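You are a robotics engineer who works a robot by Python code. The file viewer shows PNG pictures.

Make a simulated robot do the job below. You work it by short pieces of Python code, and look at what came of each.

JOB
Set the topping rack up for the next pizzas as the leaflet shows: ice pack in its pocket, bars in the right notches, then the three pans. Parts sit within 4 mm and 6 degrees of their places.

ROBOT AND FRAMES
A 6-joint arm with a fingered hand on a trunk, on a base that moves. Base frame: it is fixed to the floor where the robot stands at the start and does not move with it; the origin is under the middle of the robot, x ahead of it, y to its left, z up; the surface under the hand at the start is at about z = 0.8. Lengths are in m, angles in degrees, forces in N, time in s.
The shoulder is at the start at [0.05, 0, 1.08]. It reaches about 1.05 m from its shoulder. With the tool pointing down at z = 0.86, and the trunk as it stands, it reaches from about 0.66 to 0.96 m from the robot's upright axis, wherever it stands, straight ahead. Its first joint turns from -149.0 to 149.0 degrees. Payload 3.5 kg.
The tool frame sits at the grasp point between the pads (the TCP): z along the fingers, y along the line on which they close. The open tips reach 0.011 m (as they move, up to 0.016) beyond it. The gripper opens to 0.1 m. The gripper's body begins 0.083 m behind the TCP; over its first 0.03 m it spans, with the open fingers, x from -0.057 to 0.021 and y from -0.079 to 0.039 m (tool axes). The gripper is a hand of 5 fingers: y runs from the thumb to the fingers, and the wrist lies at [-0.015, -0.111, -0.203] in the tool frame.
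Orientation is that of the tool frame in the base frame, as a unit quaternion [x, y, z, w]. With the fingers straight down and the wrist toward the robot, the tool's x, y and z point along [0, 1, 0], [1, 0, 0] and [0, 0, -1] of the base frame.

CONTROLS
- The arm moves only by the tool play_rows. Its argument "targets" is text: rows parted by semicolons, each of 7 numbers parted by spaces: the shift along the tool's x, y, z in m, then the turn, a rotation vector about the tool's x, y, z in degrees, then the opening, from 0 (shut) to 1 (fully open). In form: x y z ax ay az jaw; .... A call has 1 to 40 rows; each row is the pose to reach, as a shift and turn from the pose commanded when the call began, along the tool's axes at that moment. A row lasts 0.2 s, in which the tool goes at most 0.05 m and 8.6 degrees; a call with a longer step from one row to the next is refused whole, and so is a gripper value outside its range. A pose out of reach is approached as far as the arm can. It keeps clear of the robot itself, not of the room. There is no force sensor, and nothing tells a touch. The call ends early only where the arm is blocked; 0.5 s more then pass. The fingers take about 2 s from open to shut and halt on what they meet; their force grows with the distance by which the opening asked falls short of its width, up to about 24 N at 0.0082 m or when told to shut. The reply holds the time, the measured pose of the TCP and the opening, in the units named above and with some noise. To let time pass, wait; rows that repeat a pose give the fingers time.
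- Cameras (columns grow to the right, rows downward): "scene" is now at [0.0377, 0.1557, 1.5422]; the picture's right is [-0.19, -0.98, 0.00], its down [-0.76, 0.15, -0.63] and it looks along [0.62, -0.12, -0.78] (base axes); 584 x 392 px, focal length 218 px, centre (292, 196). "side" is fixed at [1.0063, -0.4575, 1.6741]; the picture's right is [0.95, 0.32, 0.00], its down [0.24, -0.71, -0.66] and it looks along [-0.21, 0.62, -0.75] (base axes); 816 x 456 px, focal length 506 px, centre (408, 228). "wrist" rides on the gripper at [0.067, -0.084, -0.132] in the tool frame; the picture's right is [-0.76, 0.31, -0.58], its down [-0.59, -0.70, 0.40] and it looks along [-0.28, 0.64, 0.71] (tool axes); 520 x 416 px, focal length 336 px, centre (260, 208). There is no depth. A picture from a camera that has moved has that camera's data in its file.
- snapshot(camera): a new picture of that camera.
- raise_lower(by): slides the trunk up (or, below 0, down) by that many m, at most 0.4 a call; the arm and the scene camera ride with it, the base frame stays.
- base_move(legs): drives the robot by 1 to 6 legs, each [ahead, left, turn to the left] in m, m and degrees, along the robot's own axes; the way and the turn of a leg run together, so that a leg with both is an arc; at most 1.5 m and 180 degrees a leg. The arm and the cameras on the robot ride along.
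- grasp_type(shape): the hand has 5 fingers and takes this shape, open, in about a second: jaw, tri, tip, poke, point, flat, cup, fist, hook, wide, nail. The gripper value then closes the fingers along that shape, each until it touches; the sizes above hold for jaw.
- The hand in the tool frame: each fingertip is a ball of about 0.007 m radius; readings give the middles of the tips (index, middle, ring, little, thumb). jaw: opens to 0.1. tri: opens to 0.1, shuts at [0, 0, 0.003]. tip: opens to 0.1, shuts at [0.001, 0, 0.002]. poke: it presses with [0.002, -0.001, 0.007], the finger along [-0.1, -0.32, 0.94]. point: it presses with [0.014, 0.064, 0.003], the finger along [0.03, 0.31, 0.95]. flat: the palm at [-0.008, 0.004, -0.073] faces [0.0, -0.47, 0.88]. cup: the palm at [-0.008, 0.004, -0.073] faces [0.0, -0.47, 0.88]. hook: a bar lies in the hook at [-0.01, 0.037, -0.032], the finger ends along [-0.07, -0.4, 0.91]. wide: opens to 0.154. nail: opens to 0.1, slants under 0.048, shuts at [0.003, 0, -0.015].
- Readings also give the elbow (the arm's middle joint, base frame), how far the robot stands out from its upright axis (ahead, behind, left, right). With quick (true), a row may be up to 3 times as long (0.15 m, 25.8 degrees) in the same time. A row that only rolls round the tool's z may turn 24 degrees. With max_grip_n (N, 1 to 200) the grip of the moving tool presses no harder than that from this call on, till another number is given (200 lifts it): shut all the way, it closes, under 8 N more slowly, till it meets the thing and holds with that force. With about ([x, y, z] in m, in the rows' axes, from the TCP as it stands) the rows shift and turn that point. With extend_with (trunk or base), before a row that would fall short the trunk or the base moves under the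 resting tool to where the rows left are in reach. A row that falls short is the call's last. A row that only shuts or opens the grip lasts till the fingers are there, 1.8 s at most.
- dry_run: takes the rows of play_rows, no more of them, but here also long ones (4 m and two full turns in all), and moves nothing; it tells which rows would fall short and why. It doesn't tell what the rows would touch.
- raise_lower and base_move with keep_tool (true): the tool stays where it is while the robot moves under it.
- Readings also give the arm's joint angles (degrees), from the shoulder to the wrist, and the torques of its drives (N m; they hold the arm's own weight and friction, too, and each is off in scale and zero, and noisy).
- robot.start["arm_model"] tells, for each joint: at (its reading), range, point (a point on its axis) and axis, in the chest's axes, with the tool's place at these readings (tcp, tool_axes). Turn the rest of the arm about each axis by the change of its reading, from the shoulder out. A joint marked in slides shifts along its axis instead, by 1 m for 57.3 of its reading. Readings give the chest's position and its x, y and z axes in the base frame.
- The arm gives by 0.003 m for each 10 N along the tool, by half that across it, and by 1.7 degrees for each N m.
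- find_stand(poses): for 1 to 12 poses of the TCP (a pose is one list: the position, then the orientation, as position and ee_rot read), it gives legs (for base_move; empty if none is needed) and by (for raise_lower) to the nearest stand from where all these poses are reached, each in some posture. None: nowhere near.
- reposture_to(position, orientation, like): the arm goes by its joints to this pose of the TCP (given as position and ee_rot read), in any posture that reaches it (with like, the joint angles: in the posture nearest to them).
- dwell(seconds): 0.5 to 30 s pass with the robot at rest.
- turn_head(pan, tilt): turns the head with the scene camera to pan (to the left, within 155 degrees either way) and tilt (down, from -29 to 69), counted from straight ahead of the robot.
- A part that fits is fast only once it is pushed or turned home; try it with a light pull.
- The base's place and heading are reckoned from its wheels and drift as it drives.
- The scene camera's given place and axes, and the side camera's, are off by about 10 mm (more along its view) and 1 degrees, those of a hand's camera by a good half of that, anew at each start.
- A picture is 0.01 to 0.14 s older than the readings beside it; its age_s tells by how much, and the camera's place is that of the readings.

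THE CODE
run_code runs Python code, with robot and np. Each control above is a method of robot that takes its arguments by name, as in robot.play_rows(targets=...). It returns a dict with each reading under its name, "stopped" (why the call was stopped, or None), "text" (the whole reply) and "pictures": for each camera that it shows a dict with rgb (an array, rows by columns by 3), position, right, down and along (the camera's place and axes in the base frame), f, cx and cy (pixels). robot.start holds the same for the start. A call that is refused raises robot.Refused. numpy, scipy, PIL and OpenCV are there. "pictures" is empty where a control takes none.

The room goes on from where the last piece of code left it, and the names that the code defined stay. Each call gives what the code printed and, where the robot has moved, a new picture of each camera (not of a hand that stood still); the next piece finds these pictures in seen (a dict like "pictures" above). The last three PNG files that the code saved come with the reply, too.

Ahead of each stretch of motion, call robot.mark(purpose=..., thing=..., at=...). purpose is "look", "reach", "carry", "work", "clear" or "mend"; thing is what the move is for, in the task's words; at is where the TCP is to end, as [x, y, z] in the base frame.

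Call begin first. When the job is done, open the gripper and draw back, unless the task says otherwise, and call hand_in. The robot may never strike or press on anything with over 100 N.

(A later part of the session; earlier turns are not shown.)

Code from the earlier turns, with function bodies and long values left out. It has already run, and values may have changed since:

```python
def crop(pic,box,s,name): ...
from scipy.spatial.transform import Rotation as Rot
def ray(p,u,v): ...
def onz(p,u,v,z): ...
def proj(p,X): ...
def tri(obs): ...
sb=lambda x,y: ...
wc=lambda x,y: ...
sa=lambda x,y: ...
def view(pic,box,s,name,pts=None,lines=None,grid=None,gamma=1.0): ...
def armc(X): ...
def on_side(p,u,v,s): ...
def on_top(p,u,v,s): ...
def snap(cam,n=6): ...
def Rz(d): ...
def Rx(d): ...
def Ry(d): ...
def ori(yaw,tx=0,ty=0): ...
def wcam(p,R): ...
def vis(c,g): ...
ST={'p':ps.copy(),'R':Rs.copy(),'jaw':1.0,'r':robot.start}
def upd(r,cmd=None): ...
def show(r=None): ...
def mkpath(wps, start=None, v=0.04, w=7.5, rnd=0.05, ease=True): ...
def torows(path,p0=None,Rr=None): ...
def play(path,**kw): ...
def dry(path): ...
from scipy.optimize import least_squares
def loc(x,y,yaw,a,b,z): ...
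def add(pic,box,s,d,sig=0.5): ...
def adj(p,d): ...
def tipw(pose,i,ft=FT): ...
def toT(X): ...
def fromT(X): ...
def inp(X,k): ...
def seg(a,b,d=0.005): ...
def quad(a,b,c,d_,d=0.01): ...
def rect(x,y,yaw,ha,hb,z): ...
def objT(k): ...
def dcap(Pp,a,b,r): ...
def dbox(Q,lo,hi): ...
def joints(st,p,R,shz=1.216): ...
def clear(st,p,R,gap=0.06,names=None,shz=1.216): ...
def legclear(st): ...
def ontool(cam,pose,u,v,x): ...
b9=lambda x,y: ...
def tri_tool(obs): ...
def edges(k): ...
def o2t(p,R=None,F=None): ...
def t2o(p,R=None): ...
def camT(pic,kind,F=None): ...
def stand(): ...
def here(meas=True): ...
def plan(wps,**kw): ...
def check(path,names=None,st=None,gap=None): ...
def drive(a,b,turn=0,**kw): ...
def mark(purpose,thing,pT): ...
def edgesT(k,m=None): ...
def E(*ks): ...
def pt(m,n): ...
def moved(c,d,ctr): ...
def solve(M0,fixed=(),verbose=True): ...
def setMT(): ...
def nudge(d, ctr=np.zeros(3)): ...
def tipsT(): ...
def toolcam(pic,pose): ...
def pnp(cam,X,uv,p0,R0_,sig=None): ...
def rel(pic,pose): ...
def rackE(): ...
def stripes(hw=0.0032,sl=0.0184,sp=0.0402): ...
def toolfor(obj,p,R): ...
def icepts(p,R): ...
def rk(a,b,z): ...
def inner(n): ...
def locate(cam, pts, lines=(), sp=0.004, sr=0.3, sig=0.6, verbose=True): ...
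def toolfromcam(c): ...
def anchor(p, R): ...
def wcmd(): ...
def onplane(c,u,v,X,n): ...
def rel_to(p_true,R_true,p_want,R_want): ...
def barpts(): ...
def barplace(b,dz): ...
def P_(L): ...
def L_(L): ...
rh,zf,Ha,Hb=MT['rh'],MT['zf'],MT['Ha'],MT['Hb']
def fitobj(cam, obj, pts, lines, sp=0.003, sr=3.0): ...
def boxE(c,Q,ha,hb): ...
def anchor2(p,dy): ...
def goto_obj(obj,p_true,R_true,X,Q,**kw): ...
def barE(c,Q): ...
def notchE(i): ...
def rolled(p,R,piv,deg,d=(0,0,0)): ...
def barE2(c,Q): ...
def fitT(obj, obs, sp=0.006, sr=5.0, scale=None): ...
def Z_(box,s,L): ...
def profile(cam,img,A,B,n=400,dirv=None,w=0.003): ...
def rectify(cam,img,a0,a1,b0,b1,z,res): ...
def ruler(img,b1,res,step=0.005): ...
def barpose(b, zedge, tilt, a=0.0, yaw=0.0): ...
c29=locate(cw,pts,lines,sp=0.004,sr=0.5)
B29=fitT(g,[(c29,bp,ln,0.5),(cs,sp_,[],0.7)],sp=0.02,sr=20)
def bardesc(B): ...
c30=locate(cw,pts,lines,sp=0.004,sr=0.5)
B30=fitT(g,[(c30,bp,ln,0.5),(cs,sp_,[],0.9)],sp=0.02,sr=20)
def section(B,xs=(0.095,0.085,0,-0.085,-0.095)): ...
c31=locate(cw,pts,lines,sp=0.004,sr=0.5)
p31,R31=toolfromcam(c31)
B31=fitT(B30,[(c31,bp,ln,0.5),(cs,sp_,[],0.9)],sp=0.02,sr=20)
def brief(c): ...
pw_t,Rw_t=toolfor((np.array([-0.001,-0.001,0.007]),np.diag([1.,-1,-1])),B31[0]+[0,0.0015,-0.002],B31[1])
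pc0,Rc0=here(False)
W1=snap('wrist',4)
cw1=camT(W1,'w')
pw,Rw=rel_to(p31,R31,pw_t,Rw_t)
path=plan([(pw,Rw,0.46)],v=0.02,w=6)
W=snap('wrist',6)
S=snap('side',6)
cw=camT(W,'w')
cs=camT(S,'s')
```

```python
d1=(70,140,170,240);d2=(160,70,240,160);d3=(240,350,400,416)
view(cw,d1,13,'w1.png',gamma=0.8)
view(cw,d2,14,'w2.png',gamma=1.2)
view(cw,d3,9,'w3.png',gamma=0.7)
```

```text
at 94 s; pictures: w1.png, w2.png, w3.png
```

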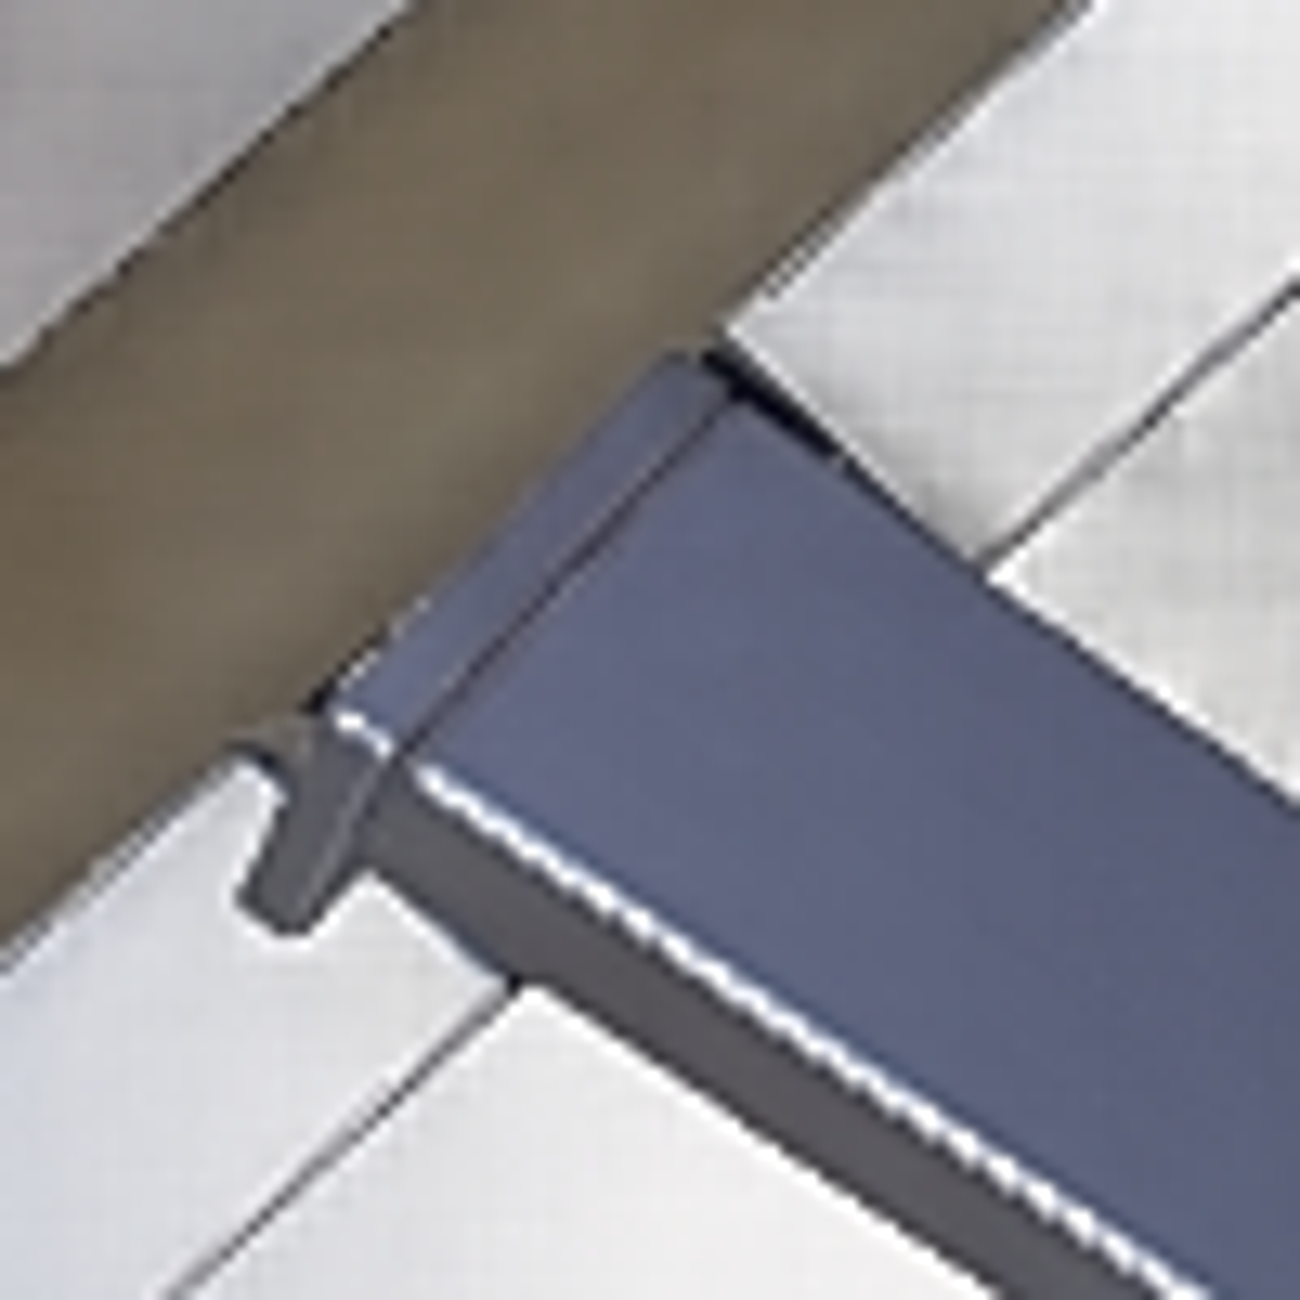

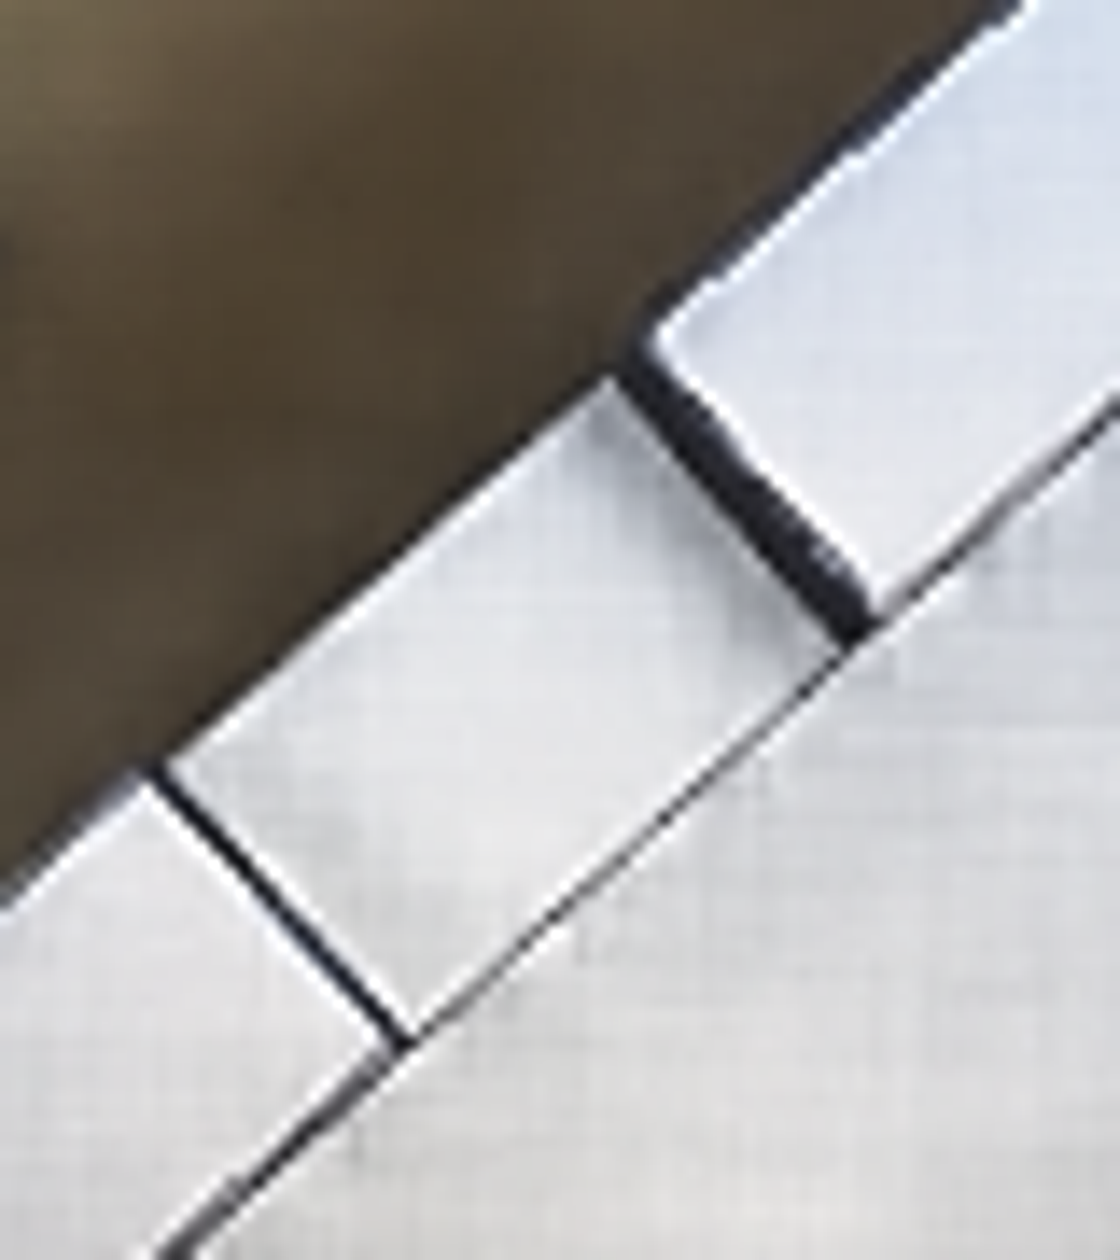

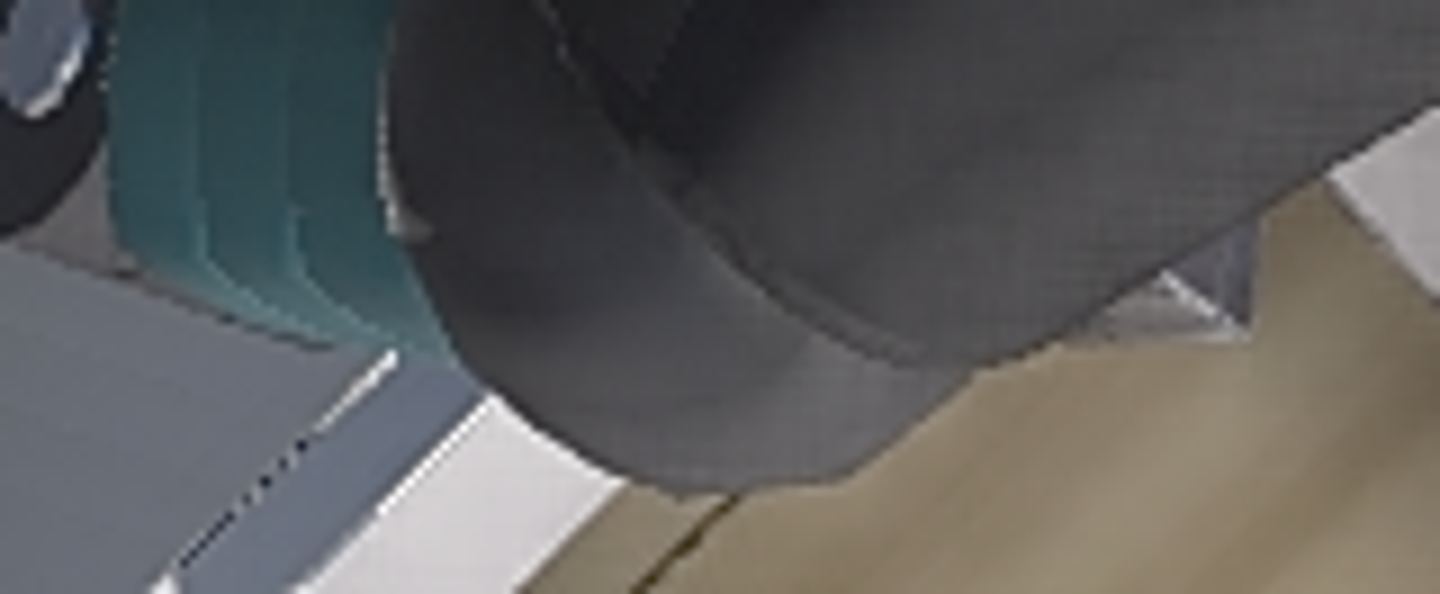

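```python
G0=dict(n1=0.0808,n2=0.0268,nw=0.0228,ta=0.0137,Ha=0.0914,Hb=0.1929,tb=0.0135,nd=0.010,bl=0.095,bw=0.010,th=0.016,tk=0.008)
GS=dict(n1=0.001,n2=0.001,nw=0.001,ta=0.001,Ha=0.0005,Hb=0.001,tb=0.001,nd=0.003,bl=0.002,bw=0.001,th=0.002,tk=0.002)
def rf(G,n):
    # rack feature
    if n[0]=='C':  # corners: Co NL, Ci NL ...
        i=n[1]=='i';sa=-1 if n[2]=='N' else 1;sb=1 if n[3]=='L' else -1
        return rk(sa*(G['Ha']-i*G['ta']),sb*(G['Hb']-i*G['tb']),rh)
    sa=-1 if n[0]=='n' else 1;j=int(n[1]);i=n[2]=='i';dz=-G['nd'] if n[3:]=='b' else 0
    c=[G['n1'],G['n2'],-G['n2'],-G['n1']][j//2]+(G['nw']/2 if j%2==0 else -G['nw']/2)
    return rk(sa*(G['Ha']-i*G['ta']),c,rh+dz)
def bf(G,n):
    sx=1 if n[0]=='n' else -1;sy=1 if n[1]=='R' else -1;z={'t':0,'b':-G['tk'],'f':-G['th']}[n[2]]
    return np.array([sx*G['bl'],sy*G['bw'],z])
def z28(L): return [(*x[:-2],x[-2]/2.8,x[-1]/2.8) for x in L]
eTR=('nRt','fRt');eTL=('nLt','fLt');eBR=('nRb','fRb')
V=[]
V.append(dict(cam=c29,bar=0,rp=z28([('CoNL',643,232),('CiNL',662,304),('n1o',316,643),('n1i',379,683),('n2o',188,799),('n2i',265,840),('n3o',76,946),('n3i',157,986)])+Z_((130,120),11,[('n0o',130,800),('n0i',370,965),('n0ob',85,858),('n0ib',325,1020)])+Z_((250,330),9,[('f1i',963,535),('f1o',1092,600)]),
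  rl=z28([('CoNL','CoFL',940,490),('CiNL','CiFL',912,520)]),
  bp=Z_((130,120),11,[('nRt',420,372),('nLt',755,275),('nRf',255,530)]),bl=Z_((130,120),11,[(*eTR,935,1310),(*eTL,1315,1300),(*eBR,805,1315)])+Z_((250,330),9,[(*eTR,548,765),(*eTL,862,765)])))
V.append(dict(cam=c30,bar=1,rp=z28([('CoNL',715,150),('CiNL',733,214),('n0o',516,392),('n0i',566,431),('n1o',451,469),('n1i',505,509),('n4o',129,858),('n4i',206,900),('n5i',92,1051)])+Z_((85,170),13,[('n3o',128,1005),('n3i',445,1212)])+Z_((325,335),12,[('f2o',562,532),('f2i',385,418),('f3i',258,900),('f2ob',422,508),('f3ib',130,850)][:4]),
  rl=z28([('CoNL','CoFL',1010,432),('CiNL','CiFL',993,450)]),
  bp=Z_((85,170),13,[('nRt',462,620),('nRf',238,985)])+Z_((325,335),12,[('fRt',1038,450),('fRf',828,662)]),
  bl=Z_((85,170),13,[(*eTR,1295,1072),(*eTL,690,455),(*eTL,1298,795),(*eBR,1295,1295),(*eBR,445,855)])+Z_((325,335),12,[(*eTR,710,265),(*eBR,895,530)])))
V.append(dict(cam=c31,bar=2,rp=z28([('CoNL',707,162),('CiNL',724,227),('n0o',510,404),('n0i',560,443),('n1o',446,482),('n1i',500,521),('n4o',133,866),('n4i',209,906),('n5i',98,1053)])+Z_((75,190),13,[('n3o',245,785),('n3i',570,995)])+Z_((335,335),13,[('f3i',85,955)]),
  rl=z28([('CoNL','CoFL',993,430),('CiNL','CiFL',973,448)]),
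  bp=Z_((75,190),13,[('nRt',503,560),('nRf',312,912),('nLt',648,290)])+Z_((335,335),13,[('fRf',700,585)]),
  bl=Z_((75,190),13,[(*eTR,1295,922),(*eTL,730,340),(*eTL,1298,603),(*eBR,1295,1127),(*eBR,490,785)])+Z_((215,255),12,[(*eTR,1040,745),(*eTL,1115,528),(*eBR,990,888)])+Z_((335,335),13,[(*eBR,770,455)])))
V.append(dict(cam=cw,bar=2,rp=z28([('CiNL',953,24),('n4o',116,671),('n4i',177,721),('n5o',8,765),('n5i',76,812),('n5ib',96,795)])+Z_(d2,14,[('n0o',635,335),('n0i',880,620),('n1o',145,765),('n1i',410,1047),('n0ib',850,650)])+Z_(d1,13,[('n2o',715,325),('n3o',230,740),('n3i',520,990)]),
  rl=z28([('CoNL','CoFL',1030,3),('CoNL','CoFL',1310,460),('CiNL','CiFL',1212,412),('CoNL','CoNR',868,2)])+Z_(d3,9,[('CiFL','CiFR',487,395),('CiFL','CiFR',297,590),('CoFL','CoFR',625,485),('CoFL','CoFR',515,590)]),
  bp=Z_(d1,13,[('nRt',328,708),('nRf',237,903),('nLt',675,345)])+Z_(d3,9,[('fRt',1255,340)]),
  bl=Z_(d1,13,[(*eTR,1200,1298),(*eTL,1298,805),(*eBR,1000,1297),(*eBR,540,985)])+z28([(*eTR,828,925),(*eTL,858,840),(*eBR,640,828),(*eBR,800,934)])))
def bundle(V,Bs,G0=G0,GS=GS,sig=0.6):
    ks=list(G0);nG=len(ks)
    def unpack(x):
        G={k_:G0[k_]+x[i] for i,k_ in enumerate(ks)};cs_=[];o=nG
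        for v in V:
            q=dict(v['cam']);Q=Rot.from_rotvec(x[o+3:o+6]).as_matrix();q['position']=q['position']+x[o:o+3]
            for k_ in('right','down','along'): q[k_]=Q@q[k_]
            cs_.append(q);o+=6
        bs=[]
        for q,Q in Bs: bs.append((q+x[o:o+3],Q@Rot.from_rotvec(x[o+3:o+6]).as_matrix()));o+=6
        return G,cs_,bs
    def ld(c,X1,X2,u,v):
        n=np.cross(X1-c['position'],X2-c['position']);l=np.array([n@c['right'],n@c['down'],n@c['along']])
        return [(l[0]*(u-c['cx'])+l[1]*(v-c['cy'])+l[2]*c['f'])/np.hypot(l[0],l[1])]
    def res(x,split=False):
        G,cs_,bs=unpack(x);R_=[]
        for v,c in zip(V,cs_):
            r=[proj(c,rf(G,n))-[u,w] for n,u,w in v['rp']]+[ld(c,rf(G,a),rf(G,b),u,w) for a,b,u,w in v['rl']]
            if v.get('bar') is not None:
                q,Q=bs[v['bar']];Wd=lambda n:q+Q@bf(G,n)
                r+=[proj(c,Wd(n))-[u,w] for n,u,w in v['bp']]+[ld(c,Wd(a),Wd(b),u,w) for a,b,u,w in v['bl']]
            R_.append(np.concatenate(r))
        return R_ if split else np.concatenate(R_)
    pri=np.r_[[GS[k_] for k_ in ks],np.tile([0.004]*3+[np.radians(0.5)]*3,len(V)),np.tile([0.02]*3+[0.3]*3,len(Bs))]
    s=least_squares(lambda x:np.r_[res(x)/sig,x/pri],np.zeros(len(pri)),x_scale=pri,loss='soft_l1',f_scale=2);sd=np.sqrt(np.diag(np.linalg.inv(s.jac.T@s.jac)))
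    G,cs_,bs=unpack(s.x);print({k_:'%.1f±%.1f'%(G[k_]*1000,sd[i]*1000) for i,k_ in enumerate(ks)})
    for r in res(s.x,True): print(np.round(np.sqrt(np.mean(r**2)),2),np.round(r,1))
    print('bar sd',np.round(sd[-6:-3]*1000,1),np.round(np.degrees(sd[-3:]),2))
    return G,cs_,bs
G1,C1,Bb=bundle(V,[B29,B30,B31])
for B in Bb: bardesc(B)
c32=C1[3];B32=Bb[2];section(B32);p32,R32=toolfromcam(c32);print(p32,here()[0],here(False)[0],np.degrees(Rot.from_matrix(R32@here(False)[1].T).as_rotvec()))
print('bar in tool',R32.T@(B32[0]-p32),np.degrees(Rot.from_matrix(R32.T@B32[1]@np.diag([1.,-1,-1])).as_rotvec()))
```

```text
{'n1': '81.3±0.3', 'n2': '27.0±0.1', 'nw': '23.5±0.1', 'ta': '13.2±0.1', 'Ha': '91.3±0.3', 'Hb': '192.6±0.7', 'tb': '13.8±0.3', 'nd': '9.2±0.4', 'bl': '95.4±0.6', 'bw': '10.2±0.2', 'th': '16.7±0.3', 'tk': '8.4±0.2'}
0.5 [ 0.2  0.1 -0.3  0.2 -0.1 -0.8  1.1  0.3  0.4 -0.3  0.2  0.8 -1.3 -0.9  0.5  0.7 -0.1 -0.  -0.4  0.1  0.4  0.2 -0.8 -0.1 -0.2 -1.4  0.1  0.9 -0.2  0.4 -0.1
 -0.1  0.2  0.1 -0.  -0.1 -0.2 -0.1  0.   0.2 -0. ]
0.48 [ 0.3  0.1 -0.4 -0.2 -0.5  0.  -0.3  0.4 -0.1 -0.1  0.2  0.4  0.2 -1.   0.8  0.1 -0.4  1.2 -0.  -0.3 -0.  -0.5 -0.6  0.3  0.1  0.   0.1 -0.7  0.4  0.5  1.5
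 -1.  -0.2  0.1  0.1  0.   0.5 -0.3 -0.2 -0.3  0.6 -0.2  0.1  0.1 -0.2 -0.3 -0.5]
0.46 [ 0.5  0.2  0.  -0.6 -0.3  0.4 -0.4  0.4  0.1 -0.2  0.1  0.3  0.1 -1.2  0.4  0.  -0.5  1.2  0.8  0.3 -0.3 -0.6  0.1 -0.2  0.7 -1.1 -0.3  0.1 -0.2 -0.   0.
  0.7  0.  -0.2  0.4  0.2 -0.1  0.2  0.3  0.1  0.1 -0.1 -0.4]
0.48 [ 1.  -0.7 -0.1 -0.1 -0.3  0.2  1.1 -0.4 -0.6  0.4 -0.  -0.6  0.1 -0.2 -0.  -0.1  0.5 -0.2 -0.2 -0.3  0.  -0.5 -0.3  0.5  1.   0.5 -0.9  0.2 -1.6  0.2 -0.5
  0.   0.6 -0.  -0.3 -0.   0.1  0.1 -0.2  0.2  0.   0.2 -0.1  0.2 -0.3  0.4  0.  -0.2 -0.6 -0.   0.9  0.4]
bar sd [0.6 0.3 0.6] [0.81 0.26 0.24]
centre [-0.0032  0.0738  0.9104] yaw -27.33 pitch(near up) 1.77 roll(left low) 11.89
near tab bottom L/R [-0.085   0.1234  0.0024] [-0.0939  0.1059  0.0065] under L/R [-0.0754  0.1198  0.0079] [-0.0843  0.1024  0.012 ]
far tab bottom L/R [ 0.0837  0.0362 -0.0035] [0.0748 0.0188 0.0006] under L/R [0.0755 0.0418 0.0027] [0.0667 0.0244 0.0068]
centre [0.0038 0.0466 0.9053] yaw 6.38 pitch(near up) -1.56 roll(left low) 44.59
near tab bottom L/R [-0.0897  0.0321 -0.009 ] [-0.0884  0.0179  0.0051] under L/R [-0.0803  0.0373 -0.0044] [-0.0791  0.0231  0.0096]
far tab bottom L/R [ 0.0991  0.0532 -0.0038] [0.1003 0.039  0.0102] under L/R [0.0886 0.0562 0.0002] [0.0898 0.042  0.0142]
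centre [0.0034 0.0466 0.9056] yaw 9.62 pitch(near up) -1.45 roll(left low) 41.46
near tab bottom L/R [-0.0892  0.0278 -0.0087] [-0.0871  0.013   0.0046] under L/R [-0.0801  0.0334 -0.0039] [-0.078   0.0185  0.0093]
far tab bottom L/R [ 0.098   0.0595 -0.0039] [0.1002 0.0447 0.0093] under L/R [0.0874 0.0618 0.0003] [0.0896 0.0469 0.0136]
x 0.095 TL(a -91.3 b 38.2 z 3.3) TR(a -89.1 b 23.4 z 16.5) BR(a -87.8 b 16.9 z 9.0) BL(a -90.0 b 31.7 z -4.2)
x 0.085 TL(a -81.4 b 39.9 z 3.5) TR(a -79.3 b 25.0 z 16.8) BR(a -78.0 b 18.5 z 9.3) BL(a -80.1 b 33.4 z -3.9)
x 0 TL(a 2.3 b 54.1 z 5.7) TR(a 4.5 b 39.2 z 18.9) BR(a 5.8 b 32.7 z 11.4) BL(a 3.6 b 47.6 z -1.8)
x -0.085 TL(a 86.1 b 68.3 z 7.8) TR(a 88.3 b 53.4 z 21.1) BR(a 89.6 b 46.9 z 13.6) BL(a 87.4 b 61.8 z 0.3)
x -0.095 TL(a 96.0 b 69.9 z 8.1) TR(a 98.1 b 55.1 z 21.3) BR(a 99.4 b 48.6 z 13.8) BL(a 97.3 b 63.4 z 0.6)
[0.0007 0.0516 0.9128] [-0.0017  0.0514  0.9162] [0.0006 0.0524 0.9103] [0.2492 0.1969 0.3508]
bar in tool [-0.0018  0.0006  0.009 ] [ 0.6895 -0.5019  0.8747]
at 94 s; pictures: none, as the robot has not moved
```

```python
G=dict(G1);bl=G['bl'];bw=G['bw']
def barE3(c,Q):
    L=boxE(c,Q,G['bl'],G['bw'])
    for sy in(1,-1):
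        for s in(1,-1): L.append([c+Q@[s*G['bl'],sy*G['bw'],0],c+Q@[s*G['bl'],sy*G['bw'],-G['th']],c+Q@[s*(G['bl']-0.003),sy*G['bw'],-G['th']],c+Q@[s*(G['bl']-0.003),sy*G['bw'],-G['tk']],c+Q@[0,sy*G['bw'],-G['tk']]])
    return L
def rackE3():
    L=[[rf(G,'C'+w+c) for c in('NL','NR','FR','FL','NL')] for w in'oi']
    for w in'nf':
        for j in range(8): L.append([rf(G,'%s%do'%(w,j)),rf(G,'%s%di'%(w,j))])
    return L
GRIP=(np.array([-0.002,-0.001,-0.0012]),Rz(-1.8)@np.diag([1.,-1,-1]))
pw_t,Rw_t=toolfor(GRIP,*B32);pw,Rw=rel_to(p32,R32,pw_t,Rw_t)
mark('mend','first bar',pw)
path=plan([(pw,Rw,0.36)],v=0.006,w=2);check(path,gap=0.036)
play(path)
W2=snap('wrist',4);cw2=camT(W2,'w')
play([(path[-1][0],path[-1][1],0.0)],max_grip_n=12);show()
W=snap('wrist',6);S=snap('side',6)
cw=camT(W,'w');cs=camT(S,'s')
view(cw2,(0,0,520,416),2.8,'w2.png')
view(cw,(0,0,520,416),2.8,'w.png')
view(cs,(395,120,505,195),13,'s.png',gamma=0.8)
```

```text
rows 4 L 0.784 0.79 j6 83 85 j7 -63 -62 {'leaf': (41, 'slide', 3), 'rack': (31, 'fing', 2), 'ice': (46, 'fing', 3)}
err mm [-2.2 -0.7  6.3] deg [-0.26  0.2   0.46]
err mm [-2.2 -0.6  6.6] deg [-0.26  0.2   0.46]
  stopped None
  time 96.9
  position [0.7831, 0.4289, 0.9081]
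  ee_rot [-0.135, 0.924, -0.35, 0.075]
  finger_gap 0.0069
  fingertips [[0.0063, 0.0086, 0.0031], [-0.0109, 0.0079, 0.0038], [-0.0275, 0.0054, -0.0004], [-0.0422, 0.0087, -0.0114], [0.0005, -0.0149, 0.0031]]
  joint angles [-44.1, 83.9, 0.0, 17.2, -5.4, -83.9, -62.2]
  joint torques [0.86, 19.72, 0.58, -3.16, -0.04, 0.07, 0.06]
  trunk travel left (down, up) [-0.712, -0.002]
  robot x, y, heading [0.1677, -0.0662, 0.3]
  chest position [0.17, -0.0638, 1.2174]
at 97 s; pictures: scene, wrist, side, w2.png, w.png, s.png
```

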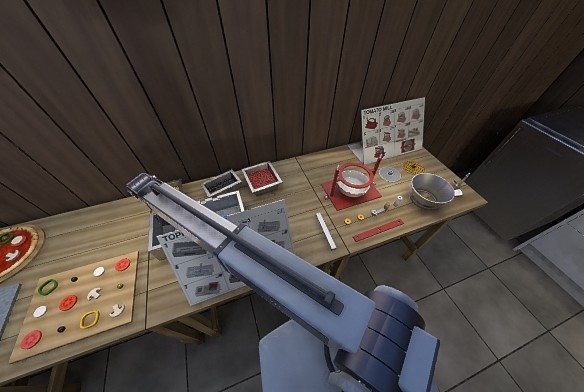

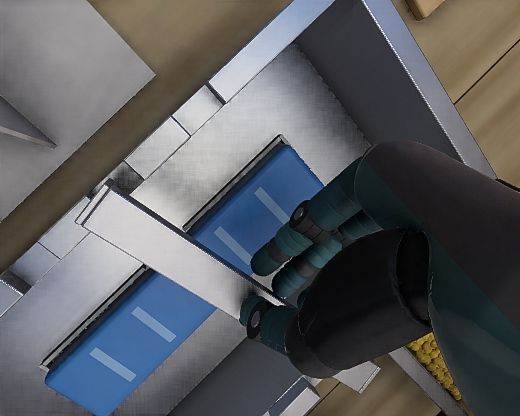

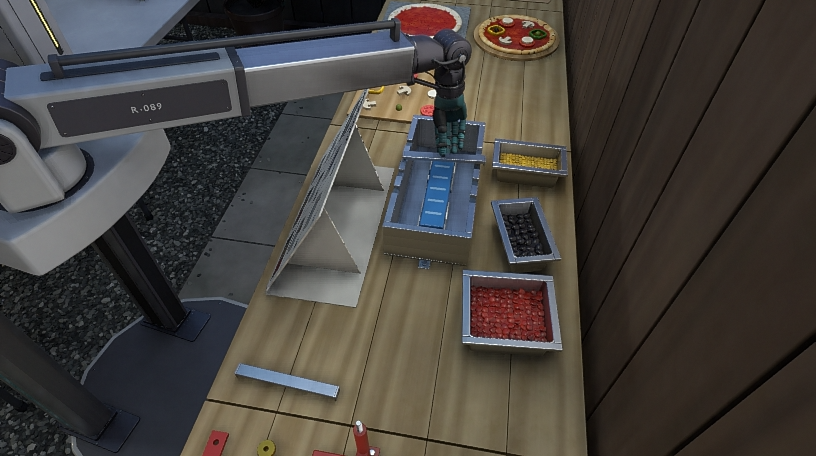

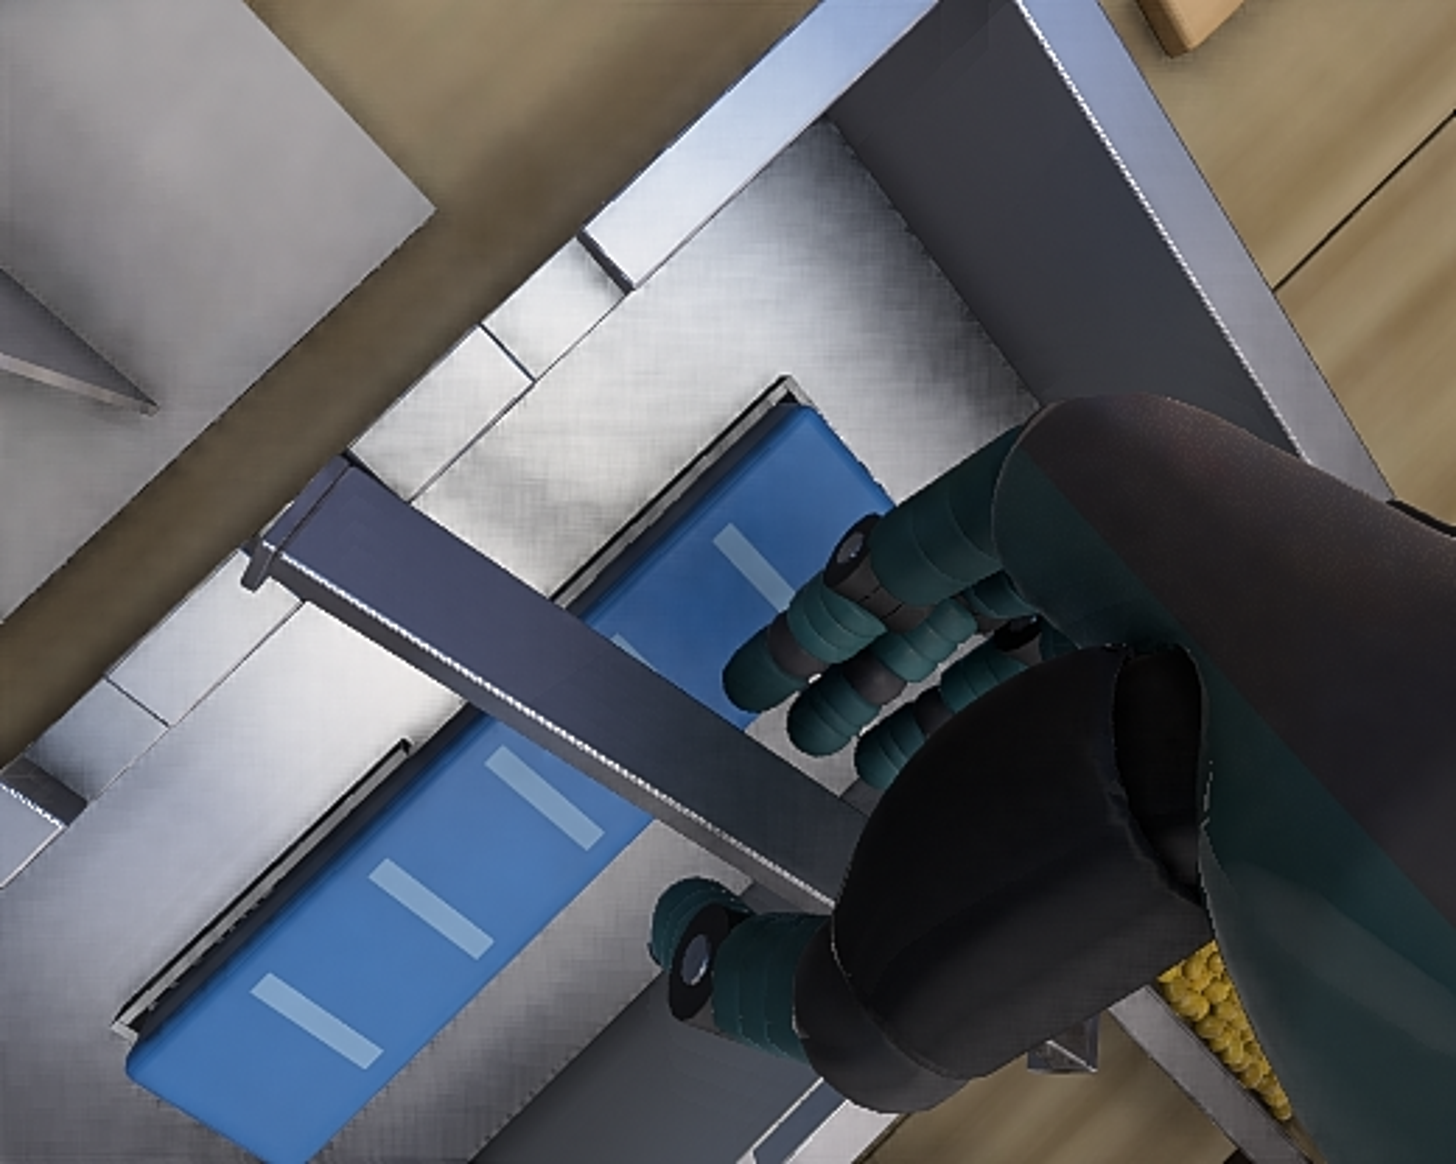

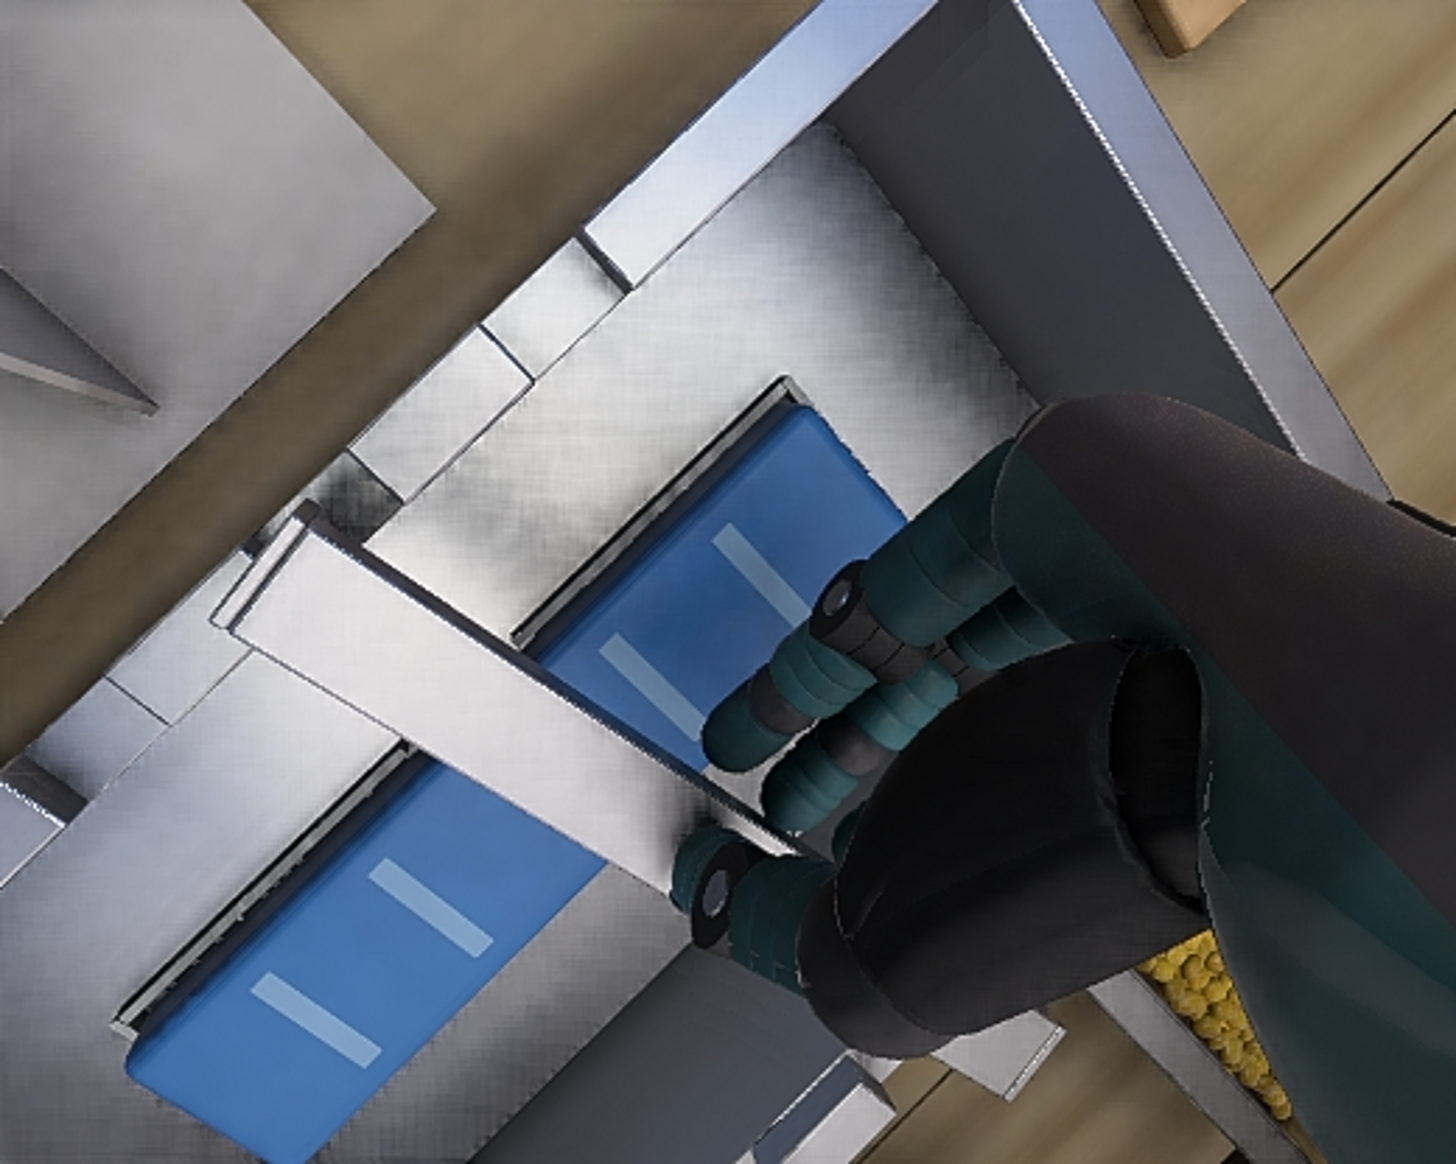

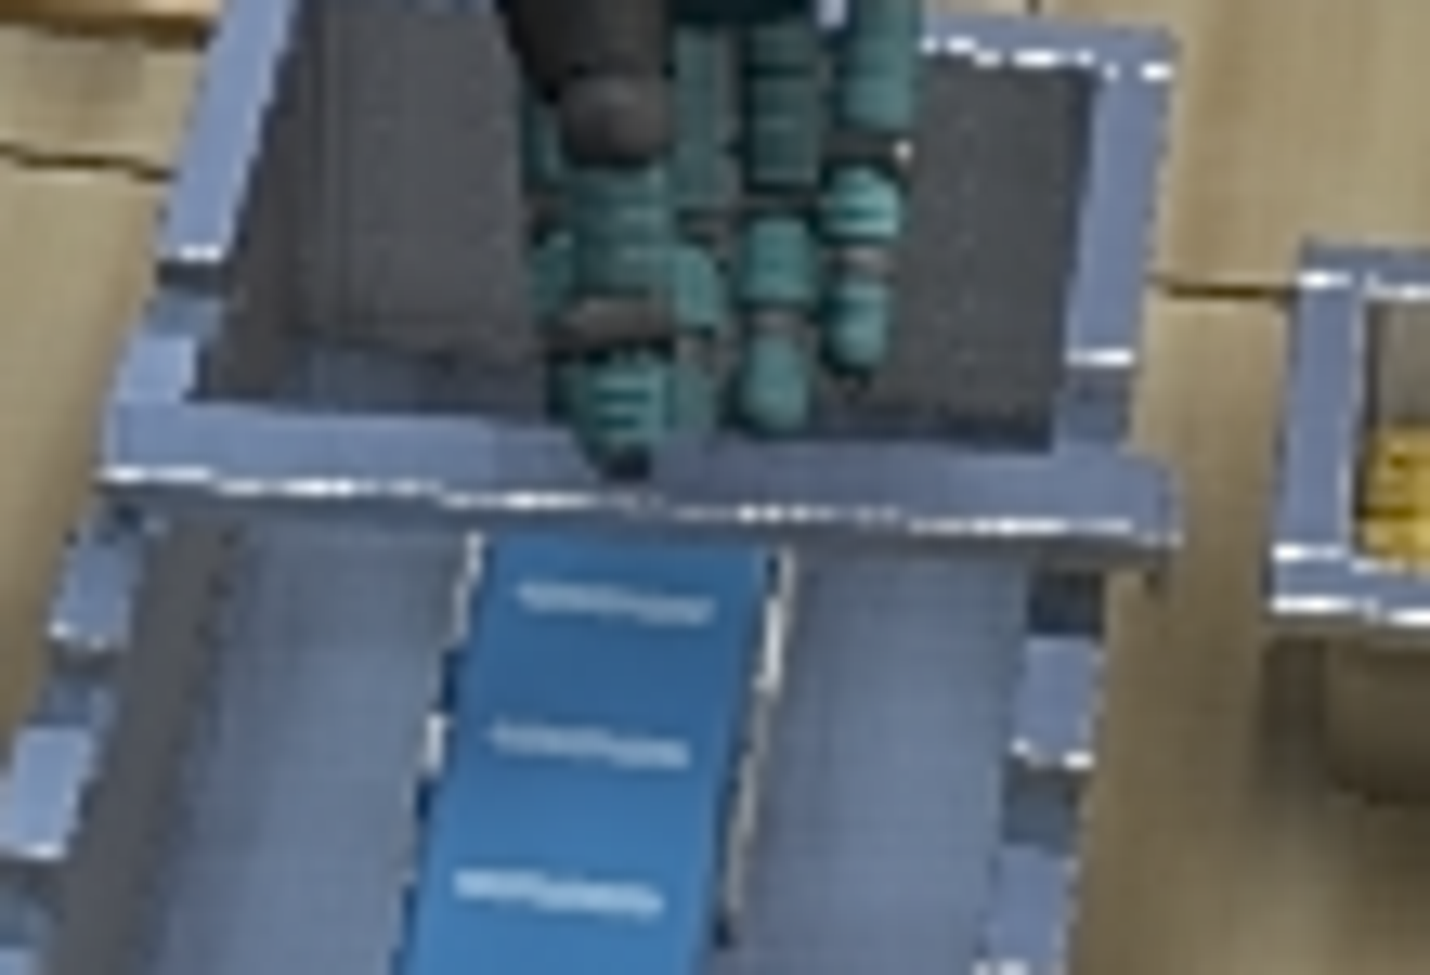

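```python
d1=(60,145,160,245);d3=(255,345,400,416)
view(cw,d1,13,'w1.png',gamma=1.3)
view(cw,d3,10,'w3.png',gamma=0.9)
view(cw,(160,65,240,150),14,'w2.png',gamma=1.2)
```

```text
at 97 s; pictures: w1.png, w3.png, w2.png
```

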